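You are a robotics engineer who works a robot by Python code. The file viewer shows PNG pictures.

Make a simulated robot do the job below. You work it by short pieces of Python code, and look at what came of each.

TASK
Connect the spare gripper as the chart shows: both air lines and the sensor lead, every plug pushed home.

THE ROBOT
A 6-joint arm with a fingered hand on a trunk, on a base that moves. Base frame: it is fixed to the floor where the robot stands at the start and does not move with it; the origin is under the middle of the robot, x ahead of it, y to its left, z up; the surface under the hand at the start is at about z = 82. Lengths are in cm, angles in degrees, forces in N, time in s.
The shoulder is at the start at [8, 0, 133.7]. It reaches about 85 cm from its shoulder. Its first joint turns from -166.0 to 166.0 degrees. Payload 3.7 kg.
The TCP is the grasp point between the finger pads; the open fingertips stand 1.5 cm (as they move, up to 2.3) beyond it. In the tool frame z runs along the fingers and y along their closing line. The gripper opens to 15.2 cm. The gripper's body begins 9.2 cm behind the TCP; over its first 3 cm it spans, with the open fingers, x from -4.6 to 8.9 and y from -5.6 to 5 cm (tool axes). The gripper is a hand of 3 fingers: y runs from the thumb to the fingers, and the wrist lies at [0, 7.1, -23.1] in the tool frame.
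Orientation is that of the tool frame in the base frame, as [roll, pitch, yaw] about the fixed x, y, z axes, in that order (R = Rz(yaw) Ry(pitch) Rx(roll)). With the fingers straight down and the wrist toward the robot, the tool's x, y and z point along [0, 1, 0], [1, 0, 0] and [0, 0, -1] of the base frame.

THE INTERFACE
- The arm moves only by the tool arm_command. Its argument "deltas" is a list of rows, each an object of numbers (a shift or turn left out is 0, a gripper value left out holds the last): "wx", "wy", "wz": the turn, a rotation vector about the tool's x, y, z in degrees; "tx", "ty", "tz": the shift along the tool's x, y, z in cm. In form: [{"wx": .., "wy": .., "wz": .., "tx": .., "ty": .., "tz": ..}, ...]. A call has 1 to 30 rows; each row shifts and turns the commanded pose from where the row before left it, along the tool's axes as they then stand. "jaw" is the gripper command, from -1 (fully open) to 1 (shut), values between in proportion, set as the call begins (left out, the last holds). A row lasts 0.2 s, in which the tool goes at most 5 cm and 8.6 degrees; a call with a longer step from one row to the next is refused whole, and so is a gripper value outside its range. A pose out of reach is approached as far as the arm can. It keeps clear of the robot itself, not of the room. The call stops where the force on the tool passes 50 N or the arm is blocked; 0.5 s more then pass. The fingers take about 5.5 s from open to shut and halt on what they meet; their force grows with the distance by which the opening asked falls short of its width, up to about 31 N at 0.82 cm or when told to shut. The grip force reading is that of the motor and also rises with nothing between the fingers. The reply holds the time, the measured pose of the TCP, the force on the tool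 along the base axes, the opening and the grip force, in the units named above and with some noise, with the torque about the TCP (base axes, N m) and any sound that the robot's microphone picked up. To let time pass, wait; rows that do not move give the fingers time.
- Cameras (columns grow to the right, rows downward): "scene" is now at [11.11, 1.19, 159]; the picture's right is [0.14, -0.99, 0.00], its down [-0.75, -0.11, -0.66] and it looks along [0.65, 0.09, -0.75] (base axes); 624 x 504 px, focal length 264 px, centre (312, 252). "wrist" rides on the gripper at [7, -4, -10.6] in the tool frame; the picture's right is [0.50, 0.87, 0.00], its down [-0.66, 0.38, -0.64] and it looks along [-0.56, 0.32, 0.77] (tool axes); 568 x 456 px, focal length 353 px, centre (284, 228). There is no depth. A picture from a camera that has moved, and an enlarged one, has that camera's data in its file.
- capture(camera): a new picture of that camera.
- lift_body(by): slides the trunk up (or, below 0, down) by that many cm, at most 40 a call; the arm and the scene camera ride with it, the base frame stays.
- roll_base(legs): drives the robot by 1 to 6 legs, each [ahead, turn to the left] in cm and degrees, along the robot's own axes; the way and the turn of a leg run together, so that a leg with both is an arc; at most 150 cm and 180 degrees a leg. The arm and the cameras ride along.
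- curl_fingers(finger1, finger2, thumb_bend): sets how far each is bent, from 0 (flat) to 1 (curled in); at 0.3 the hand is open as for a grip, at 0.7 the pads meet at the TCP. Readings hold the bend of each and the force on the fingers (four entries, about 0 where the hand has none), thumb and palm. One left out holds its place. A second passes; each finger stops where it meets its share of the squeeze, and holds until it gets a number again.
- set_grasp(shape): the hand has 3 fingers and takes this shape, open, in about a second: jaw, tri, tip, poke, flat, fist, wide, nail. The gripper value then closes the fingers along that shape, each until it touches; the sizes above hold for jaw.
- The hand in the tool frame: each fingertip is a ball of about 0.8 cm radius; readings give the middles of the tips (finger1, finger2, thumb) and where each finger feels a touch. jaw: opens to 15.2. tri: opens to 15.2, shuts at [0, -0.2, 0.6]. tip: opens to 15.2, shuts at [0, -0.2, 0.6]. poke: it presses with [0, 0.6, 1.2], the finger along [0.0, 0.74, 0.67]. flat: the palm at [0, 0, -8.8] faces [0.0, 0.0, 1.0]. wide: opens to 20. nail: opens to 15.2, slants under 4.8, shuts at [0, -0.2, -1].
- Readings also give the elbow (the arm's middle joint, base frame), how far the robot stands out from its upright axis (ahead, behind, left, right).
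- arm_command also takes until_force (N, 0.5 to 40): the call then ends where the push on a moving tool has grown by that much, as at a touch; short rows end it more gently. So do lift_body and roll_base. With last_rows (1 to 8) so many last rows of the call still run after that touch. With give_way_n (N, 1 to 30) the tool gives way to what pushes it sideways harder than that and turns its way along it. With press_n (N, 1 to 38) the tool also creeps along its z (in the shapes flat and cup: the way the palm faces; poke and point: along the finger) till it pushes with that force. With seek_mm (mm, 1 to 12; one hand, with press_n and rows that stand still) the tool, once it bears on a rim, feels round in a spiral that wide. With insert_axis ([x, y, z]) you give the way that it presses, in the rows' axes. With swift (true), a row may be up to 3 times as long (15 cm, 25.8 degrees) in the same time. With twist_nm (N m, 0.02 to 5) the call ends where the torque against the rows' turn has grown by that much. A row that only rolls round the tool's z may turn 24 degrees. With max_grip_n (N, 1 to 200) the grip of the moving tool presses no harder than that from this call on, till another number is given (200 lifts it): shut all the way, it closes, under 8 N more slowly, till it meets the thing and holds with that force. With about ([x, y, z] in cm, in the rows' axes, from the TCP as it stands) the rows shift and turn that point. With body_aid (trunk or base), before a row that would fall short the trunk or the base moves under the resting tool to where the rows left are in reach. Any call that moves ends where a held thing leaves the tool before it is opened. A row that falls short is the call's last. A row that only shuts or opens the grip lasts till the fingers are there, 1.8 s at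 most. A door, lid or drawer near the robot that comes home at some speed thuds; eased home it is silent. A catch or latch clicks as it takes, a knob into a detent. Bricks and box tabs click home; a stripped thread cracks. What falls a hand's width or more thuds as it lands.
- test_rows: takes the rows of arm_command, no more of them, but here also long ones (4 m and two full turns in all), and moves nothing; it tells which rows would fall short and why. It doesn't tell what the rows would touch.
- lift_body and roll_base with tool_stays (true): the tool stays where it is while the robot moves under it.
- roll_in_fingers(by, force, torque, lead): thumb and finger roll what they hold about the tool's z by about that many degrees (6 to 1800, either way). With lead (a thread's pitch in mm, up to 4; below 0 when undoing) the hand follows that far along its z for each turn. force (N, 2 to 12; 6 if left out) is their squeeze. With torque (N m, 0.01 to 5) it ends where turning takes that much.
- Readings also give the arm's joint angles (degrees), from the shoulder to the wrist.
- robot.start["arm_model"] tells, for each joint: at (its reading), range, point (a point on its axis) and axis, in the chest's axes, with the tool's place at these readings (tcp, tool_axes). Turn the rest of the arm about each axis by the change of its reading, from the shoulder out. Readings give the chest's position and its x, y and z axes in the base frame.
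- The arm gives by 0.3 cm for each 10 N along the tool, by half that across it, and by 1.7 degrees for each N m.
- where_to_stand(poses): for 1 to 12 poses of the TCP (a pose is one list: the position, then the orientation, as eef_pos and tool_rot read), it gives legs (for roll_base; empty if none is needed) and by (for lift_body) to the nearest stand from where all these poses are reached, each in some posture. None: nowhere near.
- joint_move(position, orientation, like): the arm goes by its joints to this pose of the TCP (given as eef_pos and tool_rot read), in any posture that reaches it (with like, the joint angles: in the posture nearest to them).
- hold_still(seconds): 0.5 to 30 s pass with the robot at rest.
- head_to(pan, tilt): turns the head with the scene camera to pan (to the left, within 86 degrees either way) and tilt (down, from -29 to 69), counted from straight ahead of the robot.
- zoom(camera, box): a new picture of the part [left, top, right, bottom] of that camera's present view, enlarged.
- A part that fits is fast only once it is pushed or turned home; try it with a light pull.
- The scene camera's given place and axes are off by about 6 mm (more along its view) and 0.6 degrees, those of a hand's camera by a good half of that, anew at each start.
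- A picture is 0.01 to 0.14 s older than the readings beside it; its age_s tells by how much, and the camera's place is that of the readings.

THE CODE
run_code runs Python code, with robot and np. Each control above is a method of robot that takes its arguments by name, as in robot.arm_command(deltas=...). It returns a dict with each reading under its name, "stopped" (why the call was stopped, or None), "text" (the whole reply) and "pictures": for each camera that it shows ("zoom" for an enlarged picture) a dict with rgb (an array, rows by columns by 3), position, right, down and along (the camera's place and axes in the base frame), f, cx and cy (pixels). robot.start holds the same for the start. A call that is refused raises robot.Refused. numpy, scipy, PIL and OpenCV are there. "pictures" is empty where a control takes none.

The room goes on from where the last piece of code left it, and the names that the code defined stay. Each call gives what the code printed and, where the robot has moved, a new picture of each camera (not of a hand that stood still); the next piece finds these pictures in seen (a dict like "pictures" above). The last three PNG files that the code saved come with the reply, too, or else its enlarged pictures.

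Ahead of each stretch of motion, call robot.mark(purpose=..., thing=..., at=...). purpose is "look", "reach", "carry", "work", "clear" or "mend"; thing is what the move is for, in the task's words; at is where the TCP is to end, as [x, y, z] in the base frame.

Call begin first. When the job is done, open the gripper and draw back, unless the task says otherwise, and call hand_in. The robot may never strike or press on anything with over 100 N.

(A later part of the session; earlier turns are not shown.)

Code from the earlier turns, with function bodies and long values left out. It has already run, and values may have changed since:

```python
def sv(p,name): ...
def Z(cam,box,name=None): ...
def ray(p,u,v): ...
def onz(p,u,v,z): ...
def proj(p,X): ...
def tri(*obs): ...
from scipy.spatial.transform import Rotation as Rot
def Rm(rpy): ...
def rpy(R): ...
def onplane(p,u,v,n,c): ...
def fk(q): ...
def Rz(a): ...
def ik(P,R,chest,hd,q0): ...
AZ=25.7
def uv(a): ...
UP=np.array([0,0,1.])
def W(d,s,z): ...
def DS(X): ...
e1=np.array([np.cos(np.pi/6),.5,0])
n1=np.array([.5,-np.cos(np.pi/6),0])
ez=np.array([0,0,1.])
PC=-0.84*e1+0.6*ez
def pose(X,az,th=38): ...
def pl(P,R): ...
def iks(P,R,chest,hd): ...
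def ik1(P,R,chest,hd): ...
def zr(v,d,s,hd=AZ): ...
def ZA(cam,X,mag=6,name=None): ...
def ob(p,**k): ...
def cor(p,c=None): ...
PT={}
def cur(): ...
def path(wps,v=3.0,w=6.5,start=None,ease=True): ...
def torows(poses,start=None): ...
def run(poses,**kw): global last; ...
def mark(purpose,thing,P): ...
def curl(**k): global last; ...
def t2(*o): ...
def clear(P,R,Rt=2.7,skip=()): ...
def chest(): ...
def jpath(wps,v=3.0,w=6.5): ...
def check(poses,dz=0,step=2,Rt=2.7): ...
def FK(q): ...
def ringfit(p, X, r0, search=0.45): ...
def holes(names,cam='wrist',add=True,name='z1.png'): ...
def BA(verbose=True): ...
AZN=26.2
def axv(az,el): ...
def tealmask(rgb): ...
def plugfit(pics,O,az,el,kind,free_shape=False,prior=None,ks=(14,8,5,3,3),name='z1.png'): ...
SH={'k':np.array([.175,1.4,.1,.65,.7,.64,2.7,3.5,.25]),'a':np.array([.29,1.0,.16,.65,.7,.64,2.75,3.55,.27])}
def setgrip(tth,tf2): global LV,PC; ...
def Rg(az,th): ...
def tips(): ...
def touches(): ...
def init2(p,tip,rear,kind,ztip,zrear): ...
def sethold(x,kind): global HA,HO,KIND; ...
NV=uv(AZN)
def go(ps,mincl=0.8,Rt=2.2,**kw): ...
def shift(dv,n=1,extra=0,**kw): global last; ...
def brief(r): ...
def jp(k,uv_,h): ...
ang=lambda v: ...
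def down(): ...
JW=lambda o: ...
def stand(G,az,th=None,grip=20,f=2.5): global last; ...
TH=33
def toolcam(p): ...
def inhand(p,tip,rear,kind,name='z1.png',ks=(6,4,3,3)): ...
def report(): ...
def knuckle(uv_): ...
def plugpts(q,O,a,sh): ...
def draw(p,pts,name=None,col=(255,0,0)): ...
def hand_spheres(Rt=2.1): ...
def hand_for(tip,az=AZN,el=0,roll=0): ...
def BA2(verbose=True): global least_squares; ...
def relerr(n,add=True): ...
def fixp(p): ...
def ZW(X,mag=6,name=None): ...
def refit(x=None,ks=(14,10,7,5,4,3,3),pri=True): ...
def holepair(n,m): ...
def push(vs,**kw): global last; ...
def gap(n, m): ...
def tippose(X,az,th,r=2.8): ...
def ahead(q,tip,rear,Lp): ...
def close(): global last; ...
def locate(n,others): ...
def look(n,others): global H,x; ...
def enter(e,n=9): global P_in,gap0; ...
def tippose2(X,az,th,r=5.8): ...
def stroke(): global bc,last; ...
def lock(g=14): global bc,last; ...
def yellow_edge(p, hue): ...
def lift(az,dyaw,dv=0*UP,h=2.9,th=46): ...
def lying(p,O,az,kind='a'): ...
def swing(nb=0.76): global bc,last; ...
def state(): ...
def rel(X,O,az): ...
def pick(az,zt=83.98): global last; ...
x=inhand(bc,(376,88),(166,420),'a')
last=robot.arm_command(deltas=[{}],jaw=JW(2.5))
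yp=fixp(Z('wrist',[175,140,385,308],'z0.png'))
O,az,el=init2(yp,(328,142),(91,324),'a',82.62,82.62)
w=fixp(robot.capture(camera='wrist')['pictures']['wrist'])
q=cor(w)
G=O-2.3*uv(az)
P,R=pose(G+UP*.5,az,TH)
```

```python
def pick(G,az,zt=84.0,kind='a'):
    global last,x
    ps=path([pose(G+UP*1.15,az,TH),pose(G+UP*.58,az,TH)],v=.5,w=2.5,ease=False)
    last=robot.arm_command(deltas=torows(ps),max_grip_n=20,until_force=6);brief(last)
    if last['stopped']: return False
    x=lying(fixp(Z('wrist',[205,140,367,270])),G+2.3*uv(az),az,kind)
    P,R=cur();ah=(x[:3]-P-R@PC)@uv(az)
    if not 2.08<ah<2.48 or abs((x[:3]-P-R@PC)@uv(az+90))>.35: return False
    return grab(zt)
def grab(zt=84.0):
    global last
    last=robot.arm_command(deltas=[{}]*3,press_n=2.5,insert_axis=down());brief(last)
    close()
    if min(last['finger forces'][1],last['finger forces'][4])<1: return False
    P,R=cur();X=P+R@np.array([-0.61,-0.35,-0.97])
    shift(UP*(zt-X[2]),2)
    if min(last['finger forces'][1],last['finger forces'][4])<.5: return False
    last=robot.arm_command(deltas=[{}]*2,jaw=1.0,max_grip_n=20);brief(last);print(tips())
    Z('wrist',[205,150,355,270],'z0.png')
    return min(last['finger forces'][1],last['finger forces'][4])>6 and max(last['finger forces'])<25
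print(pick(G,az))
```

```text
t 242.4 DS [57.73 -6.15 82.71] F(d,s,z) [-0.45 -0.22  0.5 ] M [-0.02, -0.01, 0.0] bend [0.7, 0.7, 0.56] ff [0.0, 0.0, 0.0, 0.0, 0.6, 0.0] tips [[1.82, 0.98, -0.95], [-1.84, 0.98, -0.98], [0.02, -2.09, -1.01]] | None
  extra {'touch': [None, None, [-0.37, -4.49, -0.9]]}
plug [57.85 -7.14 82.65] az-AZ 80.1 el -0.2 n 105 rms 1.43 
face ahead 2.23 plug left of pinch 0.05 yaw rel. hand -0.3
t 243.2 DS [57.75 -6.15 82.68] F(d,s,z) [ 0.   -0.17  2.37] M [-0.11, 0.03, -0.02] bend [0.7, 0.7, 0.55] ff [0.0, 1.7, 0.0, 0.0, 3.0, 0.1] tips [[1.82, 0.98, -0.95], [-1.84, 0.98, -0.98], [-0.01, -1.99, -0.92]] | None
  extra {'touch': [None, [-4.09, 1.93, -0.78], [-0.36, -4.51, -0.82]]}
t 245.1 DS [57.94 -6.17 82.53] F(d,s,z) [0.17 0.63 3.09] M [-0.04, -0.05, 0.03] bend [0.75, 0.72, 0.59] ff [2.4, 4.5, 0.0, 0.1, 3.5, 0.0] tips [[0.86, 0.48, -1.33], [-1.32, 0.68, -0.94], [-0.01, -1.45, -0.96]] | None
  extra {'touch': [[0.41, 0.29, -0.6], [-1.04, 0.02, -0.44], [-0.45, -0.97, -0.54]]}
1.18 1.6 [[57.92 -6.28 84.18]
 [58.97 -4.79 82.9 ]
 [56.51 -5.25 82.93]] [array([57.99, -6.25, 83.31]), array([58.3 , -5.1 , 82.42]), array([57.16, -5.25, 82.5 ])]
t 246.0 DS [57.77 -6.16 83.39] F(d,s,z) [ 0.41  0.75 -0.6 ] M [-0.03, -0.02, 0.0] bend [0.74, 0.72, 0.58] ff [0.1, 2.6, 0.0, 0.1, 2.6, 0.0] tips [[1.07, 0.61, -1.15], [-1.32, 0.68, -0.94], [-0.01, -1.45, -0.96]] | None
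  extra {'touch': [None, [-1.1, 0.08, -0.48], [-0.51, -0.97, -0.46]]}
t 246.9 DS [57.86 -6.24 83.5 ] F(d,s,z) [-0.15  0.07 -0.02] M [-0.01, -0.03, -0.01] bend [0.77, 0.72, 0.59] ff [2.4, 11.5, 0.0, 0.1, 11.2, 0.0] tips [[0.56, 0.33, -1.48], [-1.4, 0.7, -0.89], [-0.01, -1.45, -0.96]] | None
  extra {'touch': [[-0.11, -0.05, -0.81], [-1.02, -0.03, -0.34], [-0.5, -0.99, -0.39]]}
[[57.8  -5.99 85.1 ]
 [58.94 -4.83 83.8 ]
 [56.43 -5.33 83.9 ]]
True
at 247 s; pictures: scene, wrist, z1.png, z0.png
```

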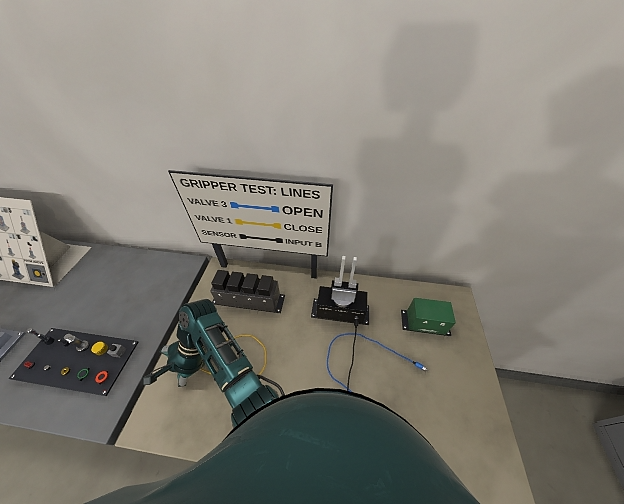

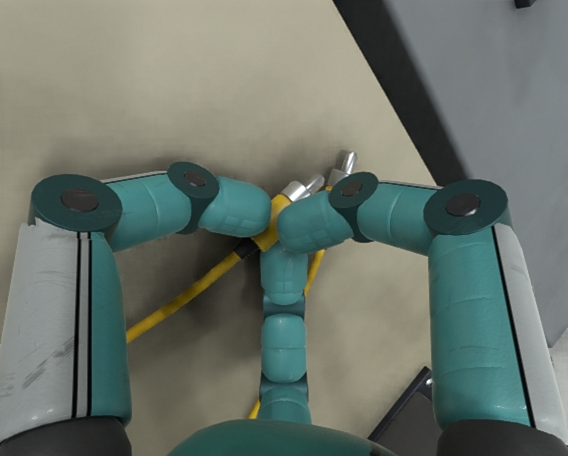

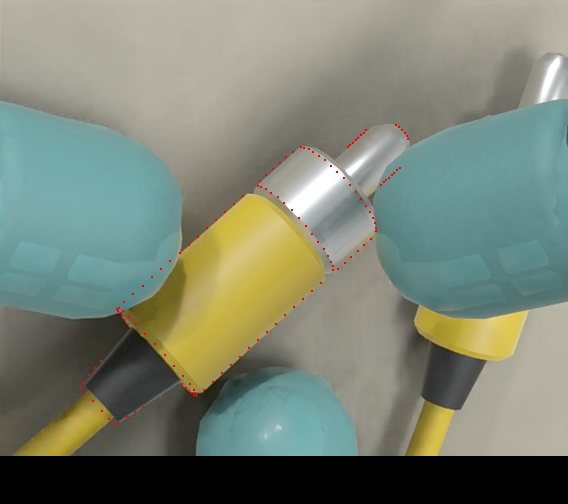

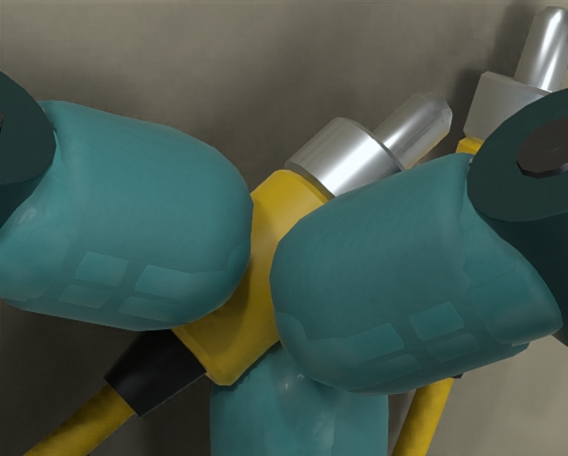

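```python
bc=fixp(Z('wrist',[205,150,355,270],'z2.png'))
x=inhand(bc,(443,100),(120,397),'a');state()
print('tip',DS(x[:3]+.97*axv(x[3],x[4])))
```

```text
len 4.56 theta 33.6
plug [58.07 -7.34 83.4 ] az-AZ 79.9 el -1.7 n 67 rms 1.32 
in hand [0.76 0.47 0.69] [0.71 0.42 0.57]
theta 34.5 yaw -0.4 lat 0.01 face ahead of pinch 2.31
ball: behind 1.43 up 1.65 left 0.02 | touch: behind 1.69 up 0.67 left 0.02
ball: behind 2.33 up 0.31 left -1.28 | touch: behind 2.06 up -0.16 left -0.46
ball: behind 2.28 up 0.44 left 1.28 | touch: behind 2.12 up -0.14 left 0.63
tip [58.24 -8.29 83.37]
at 247 s; pictures: z2.png, z1.png
```

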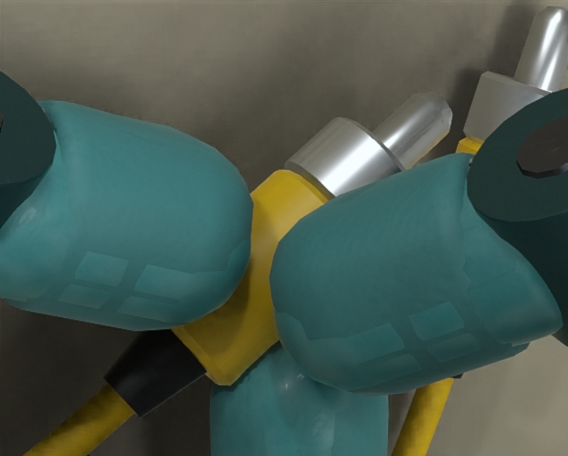

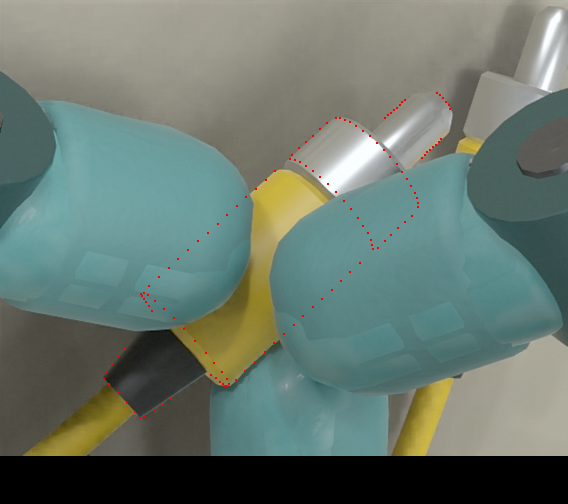

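```python
curl(finger1=0.62)
Z('wrist',[205,150,355,270],'z0.png')
curl(finger1=0.71)
bc=fixp(Z('wrist',[205,150,355,270],'z2.png'))
```

```text
t 247.9 DS [57.85 -6.24 83.5 ] F(d,s,z) [-0.28 -0.26  0.24] M [-0.01, 0.0, -0.01] bend [0.62, 0.73, 0.59] ff [0.0, 15.3, 0.1, 0.1, 16.8, 0.1] tips [[2.54, 1.34, -0.2], [-1.27, 0.73, -1.04], [0.0, -1.41, -1.04]] | None
  extra {'touch': [None, [-0.87, 0.09, -0.74], [-0.42, -0.91, -0.67]]}
t 248.8 DS [57.85 -6.24 83.5 ] F(d,s,z) [ 0.18  0.11 -0.06] M [0.02, 0.03, 0.02] bend [0.65, 0.73, 0.59] ff [2.4, 12.9, 0.0, 0.0, 13.6, 0.0] tips [[1.73, 0.99, 0.27], [-1.27, 0.73, -1.04], [0.0, -1.41, -1.04]] | None
  extra {'touch': [[1.31, 0.73, 0.68], [-0.98, 0.07, -0.69], [-0.33, -0.9, -0.57]]}
at 249 s; pictures: scene, wrist, z0.png, z2.png
```

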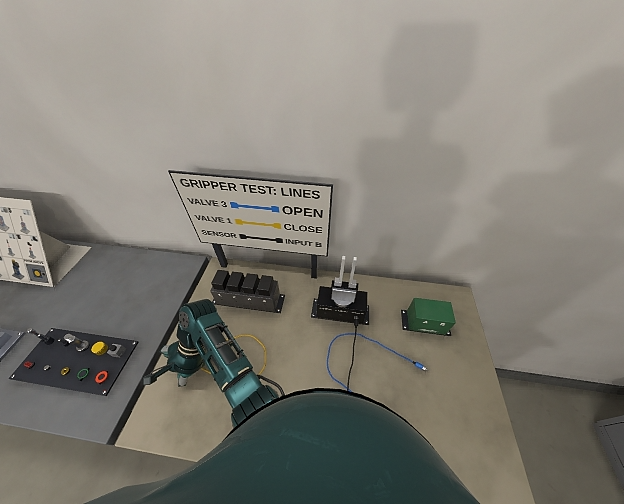

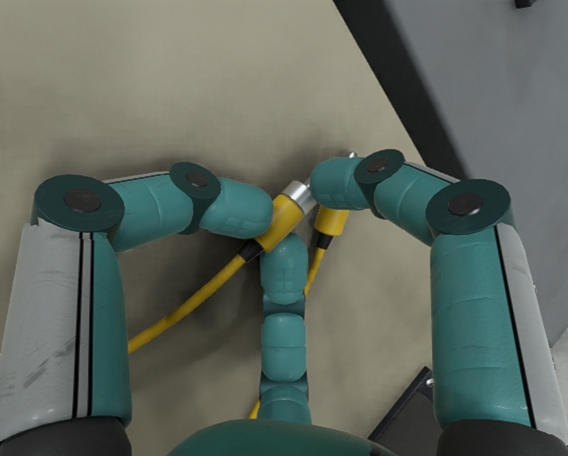

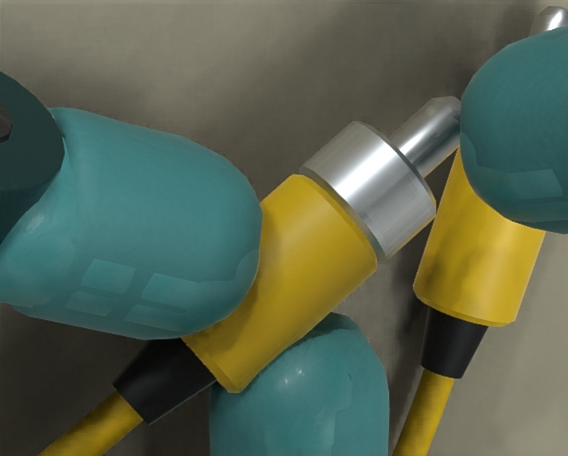

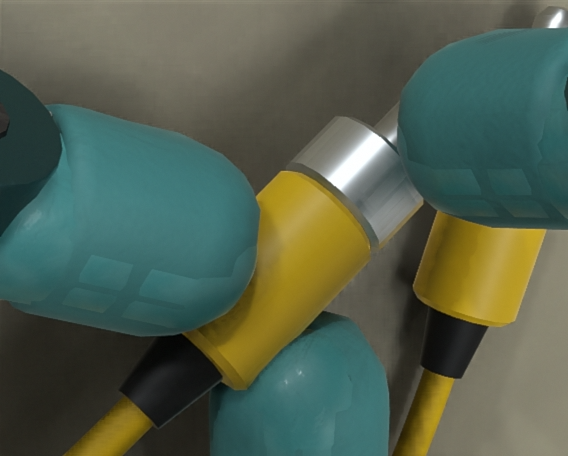

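```python
last=robot.hold_still(seconds=0.6);brief(last)
bc=fixp(Z('wrist',[205,150,355,270],'z2.png'))
```

```text
t 251.1 DS [57.85 -6.24 83.49] F(d,s,z) [-0.11 -0.15 -0.31] M [-0.01, 0.01, 0.01] bend [0.65, 0.72, 0.6] ff [2.4, 13.1, 0.1, 0.1, 12.3, 0.0] tips [[1.73, 0.99, 0.27], [-1.27, 0.73, -1.04], [0.0, -1.25, -1.17]] | None
  extra {'touch': [[1.38, 0.64, 0.57], [-1.02, 0.16, -0.74], [-0.43, -0.9, -0.74]]}
at 251 s; pictures: scene, wrist, z2.png
```

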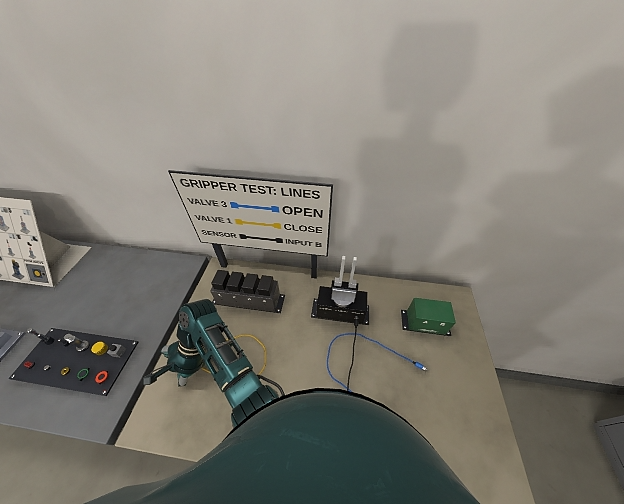

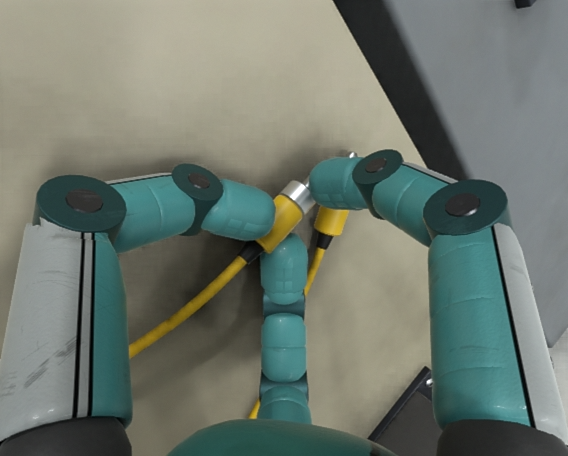

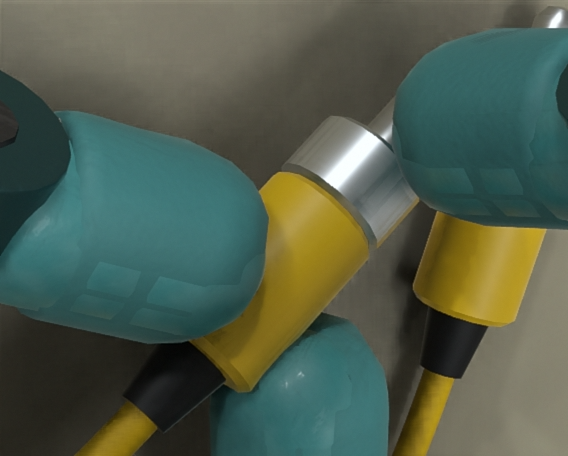

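```python
x=inhand(bc,(425,88),(139,414),'a',ks=(10,6,4,3,3));state()
print('tip',DS(x[:3]+.97*axv(x[3],x[4])))
bc=fixp(Z('wrist',[205,150,355,270],'z2.png'))
```

```text
len 4.74 theta 44.4
plug [58.1  -7.46 83.25] az-AZ 87.4 el 0.2 n 69 rms 1.24 
in hand [0.78 0.49 0.88] [0.79 0.31 0.53]
theta 32.5 yaw 7.0 lat -0.15 face ahead of pinch 2.4
ball: behind -0.58 up 1.08 left 0.05 | touch: behind -0.36 up 0.57 left 0.17
ball: behind 2.56 up 0.72 left -1.23 | touch: behind 2.38 up 0.43 left -0.61
ball: behind 2.25 up 0.89 left 1.12 | touch: behind 2.25 up 0.42 left 0.60
tip [58.14 -8.43 83.26]
at 251 s; pictures: z1.png, z2.png
```

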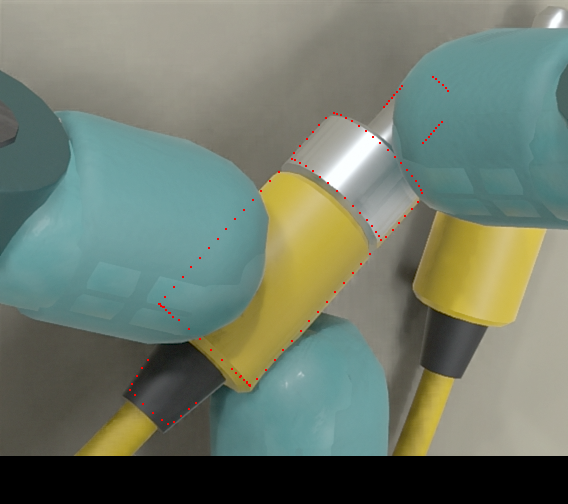

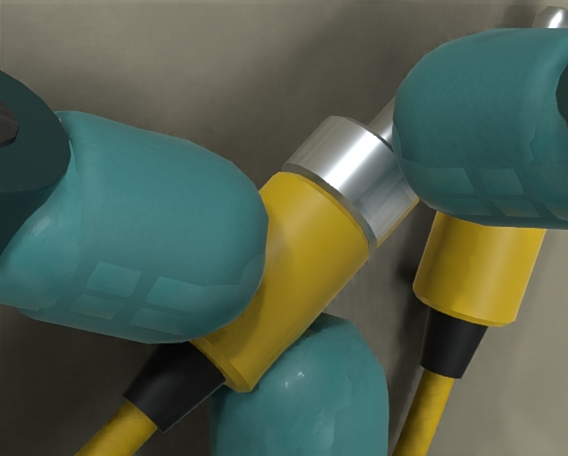

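```python
curl(finger1=0.76)
bc=fixp(Z('wrist',[205,150,355,270],'z2.png'))
```

```text
t 251.9 DS [57.85 -6.24 83.5 ] F(d,s,z) [-0.07  0.09 -0.2 ] M [0.01, 0.0, 0.03] bend [0.65, 0.72, 0.6] ff [3.4, 10.3, 0.1, 0.0, 11.6, 0.0] tips [[1.6, 0.93, 0.52], [-1.32, 0.65, -1.04], [0.0, -1.25, -1.17]] | None
  extra {'touch': [[1.03, 0.55, 0.51], [-1.06, 0.24, -0.68], [-0.43, -0.91, -0.67]]}
at 252 s; pictures: scene, wrist, z2.png
```

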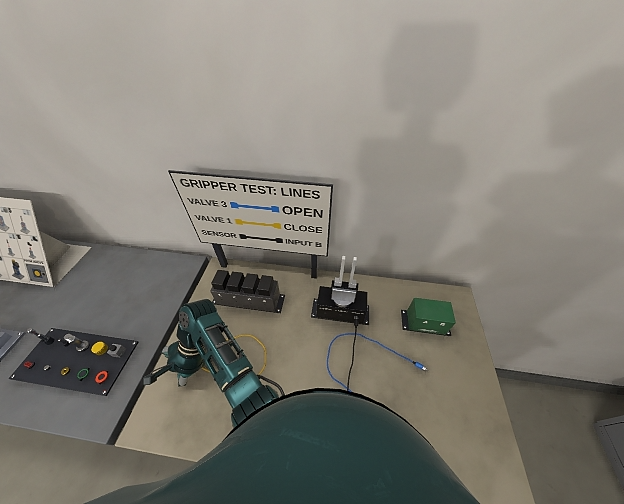

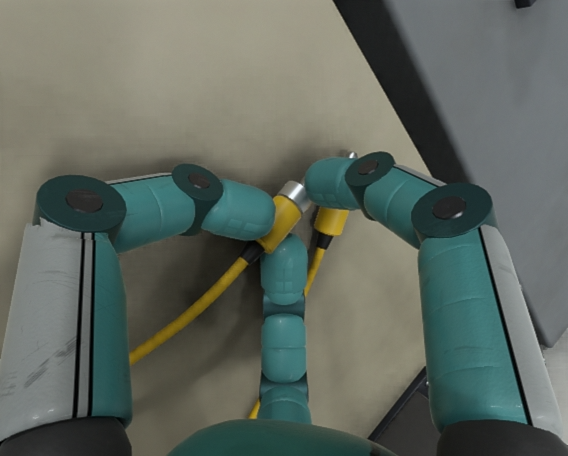

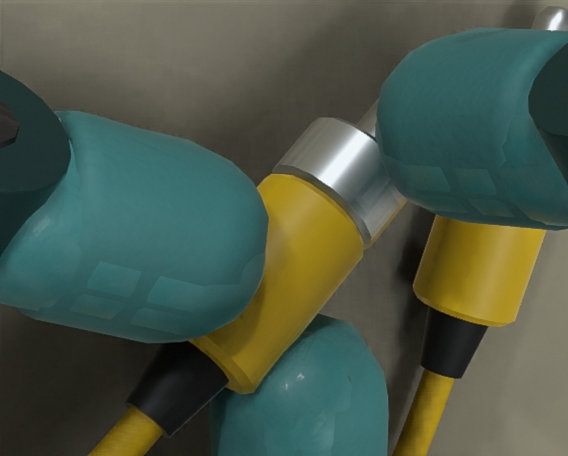

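```python
P,R=cur();ft=[P+R@np.array(t) for t in last['fingertips']]
def dist(X,O,a): v=X-O;return np.linalg.norm(v-a*(v@a))
a0_=R@(np.cos(np.radians(46))*e1+np.sin(np.radians(46))*ez+.08*n1);a0_/=np.linalg.norm(a0_)
O_=(ft[1]+ft[2])/2+2.35*a0_-0.35*UP
x=plugfit([bc],O_,np.degrees(np.arctan2(a0_[1],a0_[0])),np.degrees(np.arcsin(a0_[2])),'a',ks=(25,14,8,5,3,3),prior=lambda O,a:np.array([(dist(ft[1],O,a)-1.28)/.03,(dist(ft[2],O,a)-1.28)/.03]))
sethold(x,'a');report();state();print('tip',DS(x[:3]+.97*axv(x[3],x[4])))
```

```text
plug [58.05 -7.37 83.17] az-AZ 86.5 el -5.7 n 68 rms 1.67 
in hand [0.68 0.4  0.9 ] [0.73 0.3  0.62]
theta 38.5 yaw 6.0 lat -0.11 face ahead of pinch 2.42
ball: behind -0.59 up 0.95 left -0.00 | touch: behind -0.06 up 0.54 left 0.04
ball: behind 2.58 up 0.52 left -1.22 | touch: behind 2.29 up 0.25 left -0.73
ball: behind 2.27 up 0.74 left 1.09 | touch: behind 2.17 up 0.22 left 0.58
tip [58.11 -8.34 83.08]
at 252 s; pictures: z1.png
```

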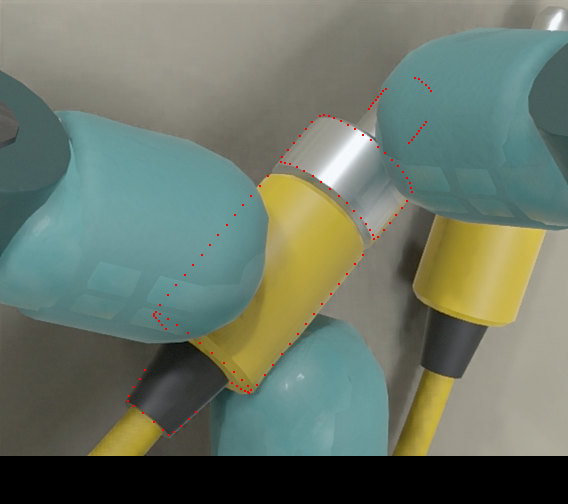

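```python
curl(finger1=0.83)
bc=fixp(Z('wrist',[205,150,355,270],'z2.png'))
```

```text
t 252.8 DS [57.85 -6.24 83.5 ] F(d,s,z) [ 0.07 -0.03 -0.26] M [0.0, -0.01, 0.0] bend [0.66, 0.72, 0.6] ff [6.0, 10.3, 0.0, 0.0, 12.7, 0.0] tips [[1.44, 0.87, 0.54], [-1.24, 0.87, -0.87], [-0.03, -1.34, -1.0]] | None
  extra {'touch': [[1.01, 0.62, 0.59], [-1.13, 0.14, -0.61], [-0.56, -0.75, -0.44]]}
at 253 s; pictures: scene, wrist, z2.png
```

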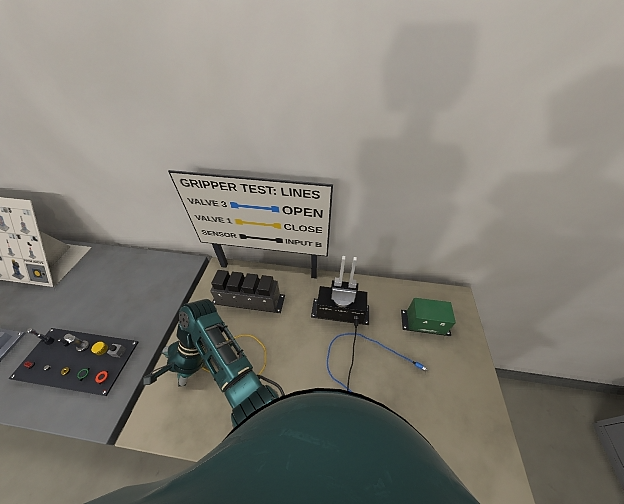

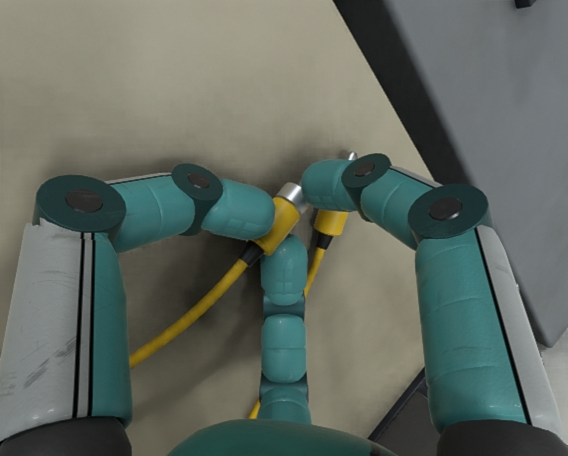

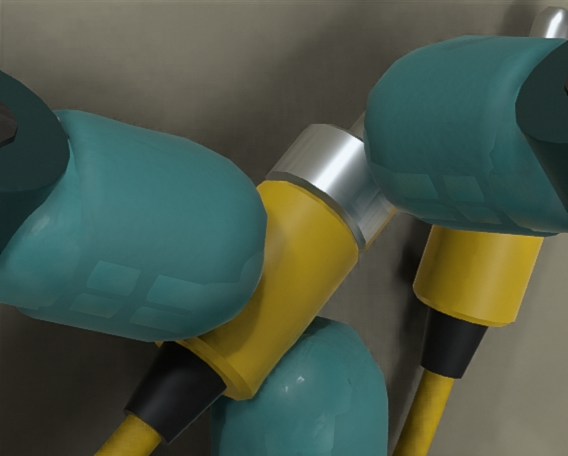

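```python
curl(finger1=0.58)
Z('wrist',[205,150,355,270],'z0.png')
last=robot.arm_command(deltas=[{}]*2,jaw=1.0);brief(last);print(last['width'],last['gripper_force'])
bc=fixp(Z('wrist',[205,150,355,270],'z2.png'))
```

```text
t 253.7 DS [57.85 -6.24 83.5 ] F(d,s,z) [-0.11 -0.07  0.3 ] M [-0.03, -0.01, 0.0] bend [0.59, 0.72, 0.6] ff [0.0, 11.4, 0.1, 0.0, 11.5, 0.0] tips [[2.73, 1.49, 0.51], [-1.28, 0.76, -0.99], [-0.02, -1.29, -1.13]] | None
  extra {'touch': [None, [-1.07, 0.19, -0.71], [-0.5, -0.79, -0.48]]}
t 254.6 DS [57.85 -6.24 83.5 ] F(d,s,z) [ 0.1  -0.3   0.11] M [-0.02, 0.0, 0.04] bend [0.6, 0.72, 0.59] ff [0.0, 0.9, 0.0, 0.0, 0.9, 0.0] tips [[2.92, 1.7, -0.77], [-1.3, 0.78, -0.93], [0.02, -1.51, -0.97]] | None
  extra {'touch': [None, [-1.06, 0.1, -0.85], [-0.43, -0.93, -0.67]]}
2.41 0.0
at 255 s; pictures: scene, wrist, z0.png, z2.png
```

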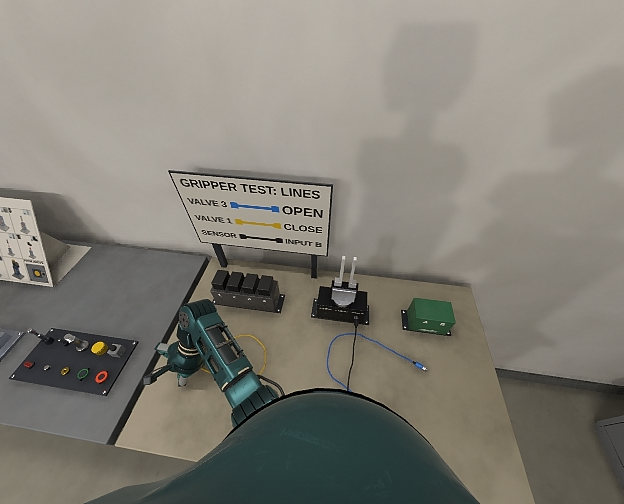

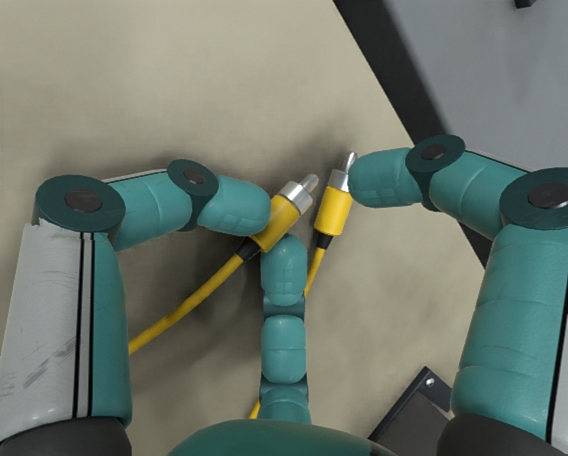

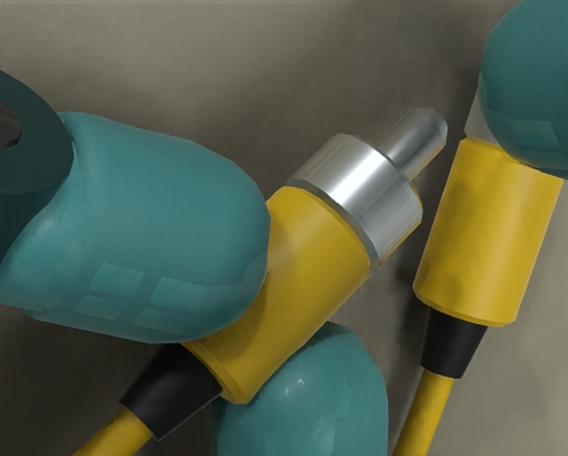

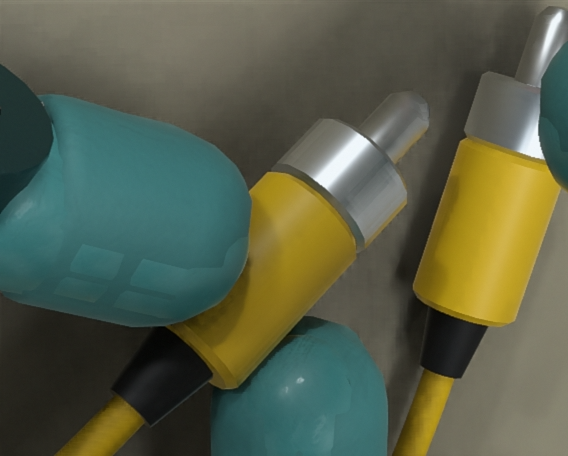

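```python
last=robot.arm_command(deltas=[{}]*5);brief(last);print(last['width'],last['gripper_force'])
bc=fixp(Z('wrist',[205,150,355,270],'z2.png'))
```

```text
t 256.1 DS [57.84 -6.23 83.5 ] F(d,s,z) [-0.06 -0.2   0.1 ] M [0.0, -0.01, 0.03] bend [0.74, 0.72, 0.57] ff [0.0, 0.0, 0.1, 0.0, 0.0, 0.0] tips [[0.94, 0.58, -0.92], [-1.27, 0.72, -0.99], [0.05, -1.76, -1.0]] | None
1.31 0.1
at 256 s; pictures: scene, wrist, z2.png
```

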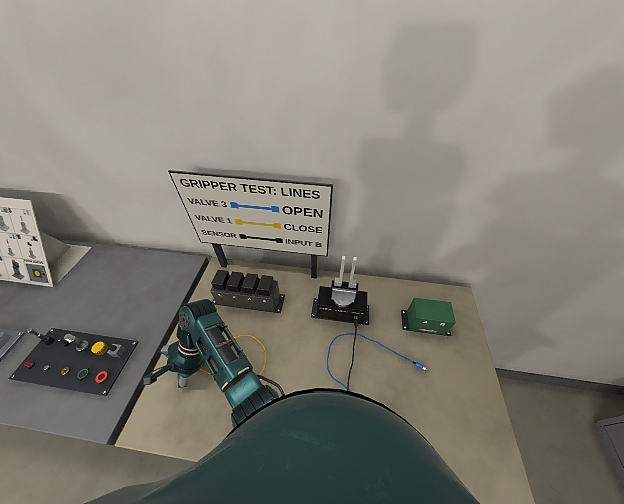

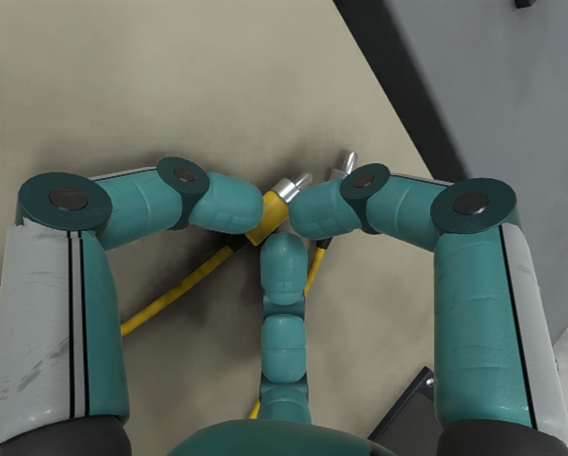

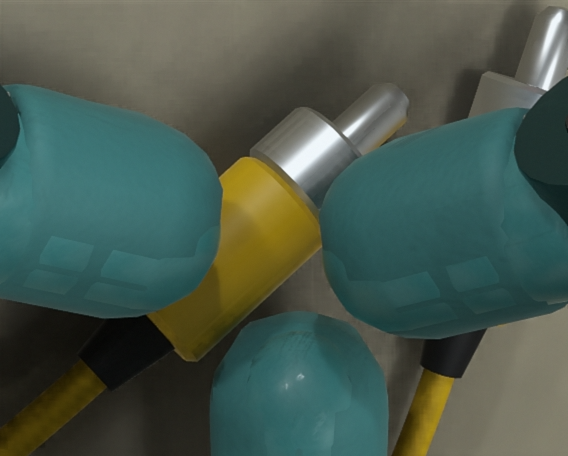

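```python
mark('mend','yellow air line plug',pose(G+UP*.4,az,TH)[0])
last=robot.arm_command(deltas=[{}],jaw=JW(2.5));brief(last)
yp=fixp(Z('wrist',[175,140,385,308],'z0.png'))
```

```text
t 257.1 DS [57.84 -6.23 83.5 ] F(d,s,z) [-0.01 -0.06 -0.05] M [0.02, 0.0, -0.01] bend [0.7, 0.7, 0.55] ff [0.0, 0.0, 0.0, 0.1, 0.0, 0.1] tips [[1.8, 1.01, -1.01], [-1.78, 1.02, -0.95], [0.05, -1.99, -0.99]] | None
at 257 s; pictures: scene, wrist, z0.png
```

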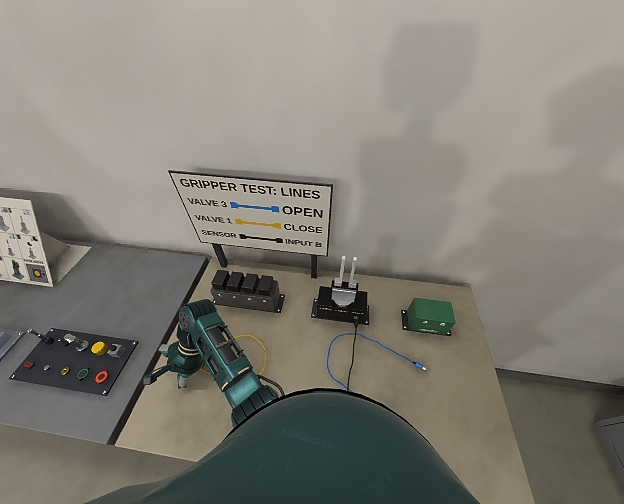

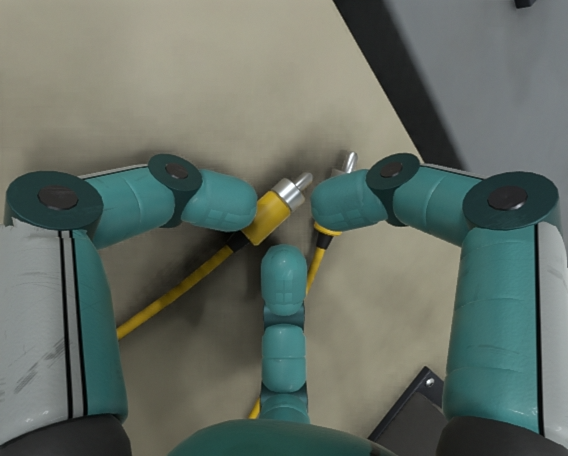

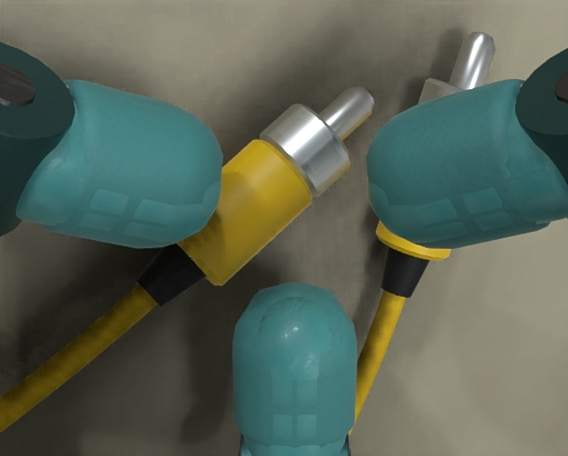

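```python
O,az,el=init2(yp,(367,94),(147,295),'a',82.62,82.62);print(DS(O),az-AZ)
w=fixp(robot.capture(camera='wrist')['pictures']['wrist']);q=cor(w)
hs=[rel(onz(q,*u,z_),O,az) for u,z_ in (((322,248),82.62),((309,288),82.5),((253,415),82.3))];print(hs)
lat=np.interp(3.7,[h[0] for h in hs],[h[1] for h in hs]);print('other hose at knuckle station',lat)
G=O-2.3*uv(az)
if lat>5.0: print(pick(G,az,zt=84.1))
```

```text
len 4.520567063318412
[58.09 -7.27 82.62] 80.90860479128723
[array([ 0.44,  3.35, 82.62]), array([ 2.08,  4.73, 82.5 ]), array([ 8.57,  8.68, 82.3 ])]
other hose at knuckle station 5.71597842835131
t 257.9 DS [57.95 -6.13 82.76] F(d,s,z) [-0.36 -0.17 -0.5 ] M [0.01, 0.0, 0.01] bend [0.7, 0.7, 0.55] ff [0.1, 0.1, 0.0, 0.0, 0.1, 0.1] tips [[1.8, 1.01, -1.01], [-1.78, 1.02, -0.95], [0.05, -1.99, -0.99]] | None
plug [58.02 -7.16 82.65] az-AZ 80.7 el -0.2 n 104 rms 1.54 
face ahead 2.28 plug left of pinch 0.1 yaw rel. hand -0.1
t 258.9 DS [57.83 -6.03 82.71] F(d,s,z) [ 0.05 -0.03  1.79] M [-0.04, -0.11, -0.02] bend [0.7, 0.7, 0.55] ff [0.0, 3.0, 0.1, 0.0, 0.1, 0.0] tips [[1.8, 1.01, -1.01], [-1.78, 1.02, -0.95], [0.05, -1.99, -0.99]] | None
  extra {'touch': [None, [-4.18, 1.93, -0.75], None]}
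t 260.6 DS [57.85 -6.08 82.71] F(d,s,z) [0.75 0.66 2.72] M [-0.01, -0.15, -0.02] bend [0.74, 0.72, 0.58] ff [0.2, 5.3, 0.0, 0.1, 2.7, 0.1] tips [[1.02, 0.53, -1.33], [-1.36, 0.7, -1.11], [0.01, -1.48, -0.98]] | None
  extra {'touch': [None, [-3.62, 1.65, -0.8], [-0.56, -1.0, -0.7]]}
1.39 4.9 [[57.84 -6.32 84.45]
 [58.91 -4.59 83.18]
 [56.4  -5.15 83.14]] [None, array([60.67, -3.22, 82.11]), array([57.08, -4.98, 82.76])]
t 261.5 DS [57.73 -6.03 83.39] F(d,s,z) [ 0.42  0.98 -0.6 ] M [-0.02, 0.01, -0.01] bend [0.73, 0.72, 0.58] ff [0.0, 1.8, 0.0, 0.0, 1.6, 0.0] tips [[1.04, 0.65, -1.12], [-1.33, 0.87, -0.97], [0.01, -1.48, -0.98]] | None
  extra {'touch': [None, [-1.03, 0.09, -0.54], [-0.5, -1.06, -0.76]]}
t 262.3 DS [57.75 -6.06 83.39] F(d,s,z) [-0.03  0.24  0.25] M [-0.02, 0.03, -0.02] bend [0.77, 0.72, 0.59] ff [0.5, 8.7, 0.1, 0.0, 9.0, 0.1] tips [[0.43, 0.26, -1.63], [-1.31, 0.71, -1.04], [0.01, -1.48, -0.98]] | None
  extra {'touch': [[-0.13, 0.02, -0.96], [-0.96, 0.0, -0.26], [-0.55, -1.05, -0.35]]}
[[57.69 -5.59 85.03]
 [58.81 -4.65 83.83]
 [56.3  -5.12 83.81]]
True
at 262 s; pictures: scene, wrist, z1.png, z0.png
```

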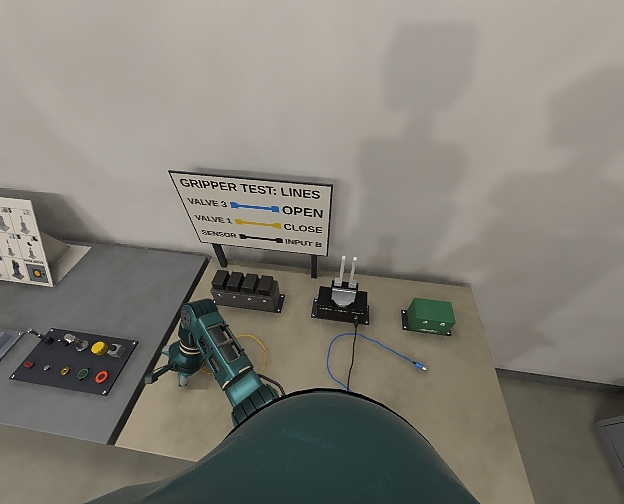

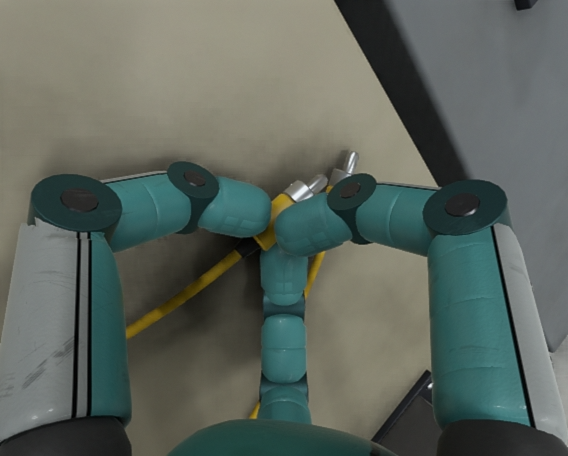

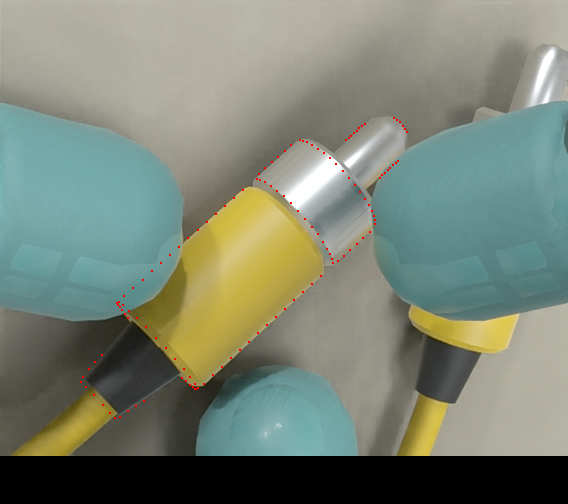

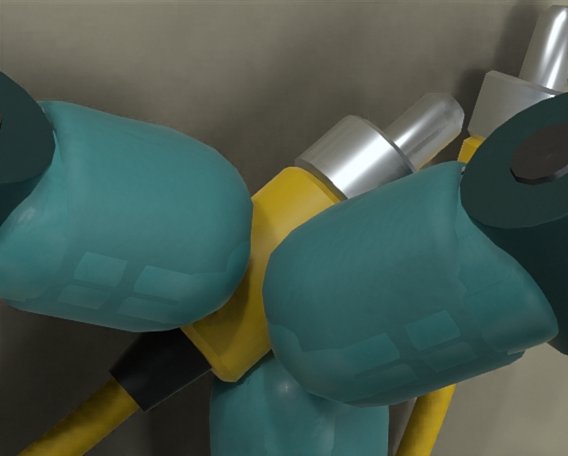

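```python
bc=fixp(Z('wrist',[205,150,355,270]))
x=inhand(bc,(456,102),(126,391),'a');knuckle((351,191));state()
def Rfin(th,roll=0): return Rot.from_rotvec(NV*np.radians(roll)).as_matrix()@Rg(AZN,th)
def at_tip(T,R): return T-R@(HO+HA*SH[KIND][1]),R
RF=Rfin(57,-17)
g=at_tip(PT['close']-2*NV,RF)
wps=[pose(W(57.8,-4.6,86.5),AZ+68,38),pose(W(58.5,0,93.5),AZ+45,46),pose(W(60,15,97),AZ+20,52),(pose(W(65,33,93),AZN,57)[0],Rfin(57,-8)),g]
ps=path(wps,v=2.6,w=6);check(ps,Rt=1.5,step=3);print(len(ps))
```

```text
len 4.49 theta 31.0
plug [57.99 -7.23 83.37] az-AZ 79.4 el -0.0 n 70 rms 1.3 
in hand [0.83 0.55 0.67] [0.71 0.44 0.55]
theta 33.2 yaw -1.6 lat -0.02 face ahead of pinch 2.39
J3 [ 2.83 -1.73] face ahead of J3 centre -0.22 of tip centre 1.67
ball: behind 1.67 up 1.66 left 0.05 | touch: behind 1.81 up 0.77 left -0.02
ball: behind 2.39 up 0.46 left -1.21 | touch: behind 2.03 up -0.22 left -0.42
ball: behind 2.39 up 0.44 left 1.34 | touch: behind 2.25 up -0.23 left 0.69
0 [57.6 -4.8 84.3] [ -47.   19.   82.   36. -107.   27.] 0.0 ((14.1, 'f2J2', 'valve'), (1.2, 'f2J3'))
3 [57.9 -4.  88.3] [ -48.   11.  100.   38. -101.   44.] 0.0 ((15.3, 'f2J2', 'valve'), (5.0, 'thJ3'))
6 [58.5 -0.1 93.4] [-48.   3. 120.  33. -97.  60.] 0.0 ((16.2, 'f2J3', 'valve'), (10.1, 'thJ3'))
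9 [59.1  6.8 95.9] [-44.  -6. 134.  28. -93.  68.] 0.0 ((16.6, 'f1J3', 'sol'), (12.5, 'f2J3'))
12 [59.9 14.2 97. ] [-34. -15. 143.  27. -92.  67.] 0.0 ((16.3, 'f1J3', 'sol'), (13.5, 'f2J3'))
15 [61.2 21.6 96.4] [-20. -22. 146.  28. -90.  60.] 0.0 ((15.9, 'f1J3', 'sol'), (12.9, 'thJ3'))
18 [63.1 28.8 94.8] [ -2. -25. 143.  31. -88.  47.] 0.0 ((12.7, 'f1J3', 'gbody'), (11.0, 'thJ3'))
21 [66.3 34.7 91.6] [ 11. -22. 133.  31. -86.  33.] 0.0 ((8.5, 'f1J3', 'gbody'), (7.5, 'thJ3'))
24 [70.4 37.6 86.6] [ 12. -15. 119.  27. -79.  26.] 0.0 ((3.8, 'f1J3', 'gblock'), (2.3, 'thJ2'))
26 [71.3 38.  85.5] [ 12. -14. 115.  26. -77.  25.] 0.0 ((2.9, 'f1J3', 'gblock'), (1.0, 'thJ3'))
would fall short: row 16, 17, 18, 19, 20, 21 (row 16: the arm would meet the robot's body; short by 0.6 cm and 1.0 degrees; another posture of the arm reaches the last pose; with body_aid the robot looks for a place from which the rows are in reach)
27
at 262 s; pictures: scene, wrist, z1.png
```

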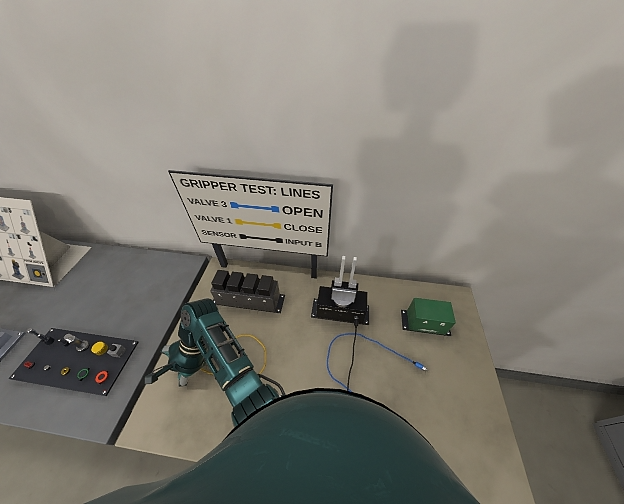

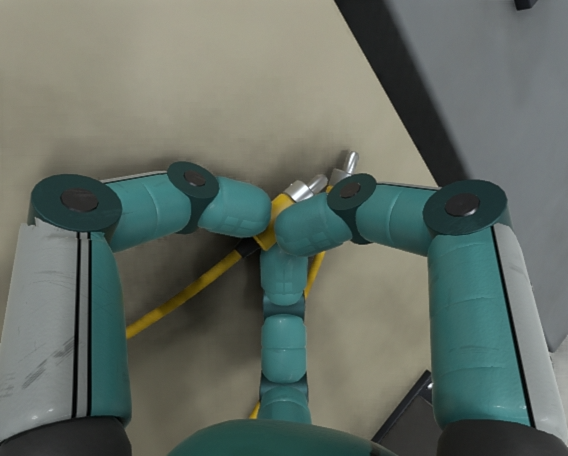

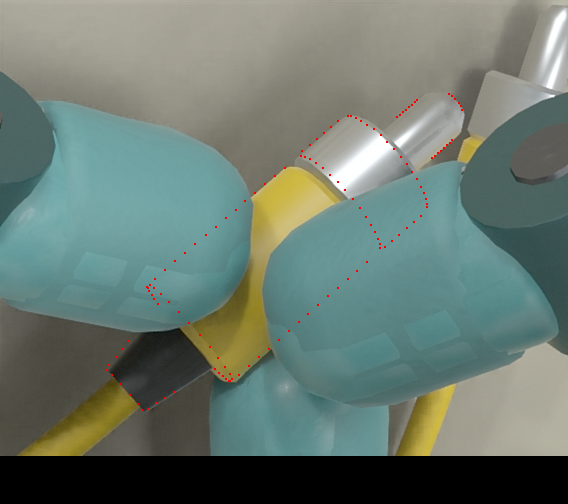

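```python
mark('carry','yellow air line plug to CLOSE',g[0])
last=robot.lift_body(by=8);brief(last)
wps=[pose(W(59,1,94),AZ+48,44),pose(W(61.5,15,95.5),AZ+22,51),(pose(W(66.5,33,92),AZN,57)[0],Rfin(57,-8)),g]
ps=path(wps,v=2.6,w=6);check(ps,Rt=1.5,step=3);print(len(ps))
```

```text
t 263.9 DS [57.76 -6.06 91.3 ] F(d,s,z) [-0.54 -0.04  0.2 ] M [0.01, 0.03, 0.01] bend [0.79, 0.72, 0.59] ff [1.7, 12.5, 0.0, 0.0, 12.2, 0.1] tips [[0.25, 0.21, -1.73], [-1.31, 0.71, -1.04], [0.05, -1.43, -0.99]] | None
  extra {'touch': [[-0.39, -0.13, -0.96], [-1.02, 0.0, -0.31], [-0.56, -0.92, -0.43]]}
0 [57.6 -4.7 91.9] [ -47.   19.   81.   36. -107.   27.] 0.0 ((14.4, 'f2J2', 'valve'), (8.8, 'f2J3'))
3 [58.3 -2.3 93.1] [-46.   9.  97.  37. -97.  40.] 0.0 ((15.5, 'f2J2', 'valve'), (9.9, 'thJ3'))
6 [59.2  2.2 94.2] [-44.  -2. 109.  34. -86.  50.] 0.0 ((15.6, 'f2J3', 'valve'), (10.9, 'f2J3'))
9 [60.5  9.6 95.2] [-37. -13. 120.  32. -79.  53.] 0.0 ((15.1, 'f1J3', 'sol'), (11.8, 'f2J3'))
12 [62.  17.1 95.4] [-25. -20. 125.  32. -76.  50.] 0.0 ((13.8, 'f1J3', 'sol'), (12.0, 'thJ3'))
15 [63.6 24.6 94.5] [-10. -24. 125.  32. -73.  42.] 0.0 ((13.2, 'f2tip', 'gblock'), (10.9, 'thJ3'))
18 [65.8 31.6 92.6] [  4. -24. 119.  33. -71.  31.] 0.0 ((9.3, 'f1J3', 'gbody'), (8.7, 'thJ3'))
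21 [69.4 36.6 88.2] [ 12. -17. 105.  31. -66.  20.] 0.0 ((4.9, 'f1J3', 'gblock'), (4.0, 'thJ3'))
24 [71.3 38.  85.5] [ 12. -13.  97.  29. -62.  17.] 0.0 ((2.9, 'f1J3', 'gblock'), (1.0, 'thJ3'))
would fall short: row 15, 16, 17, 18, 19 (row 15: the arm would meet the robot's body; short by 2.6 cm and 4.0 degrees; another posture of the arm reaches the last pose; with body_aid the robot looks for a place from which the rows are in reach)
25
at 264 s; pictures: scene, wrist
```

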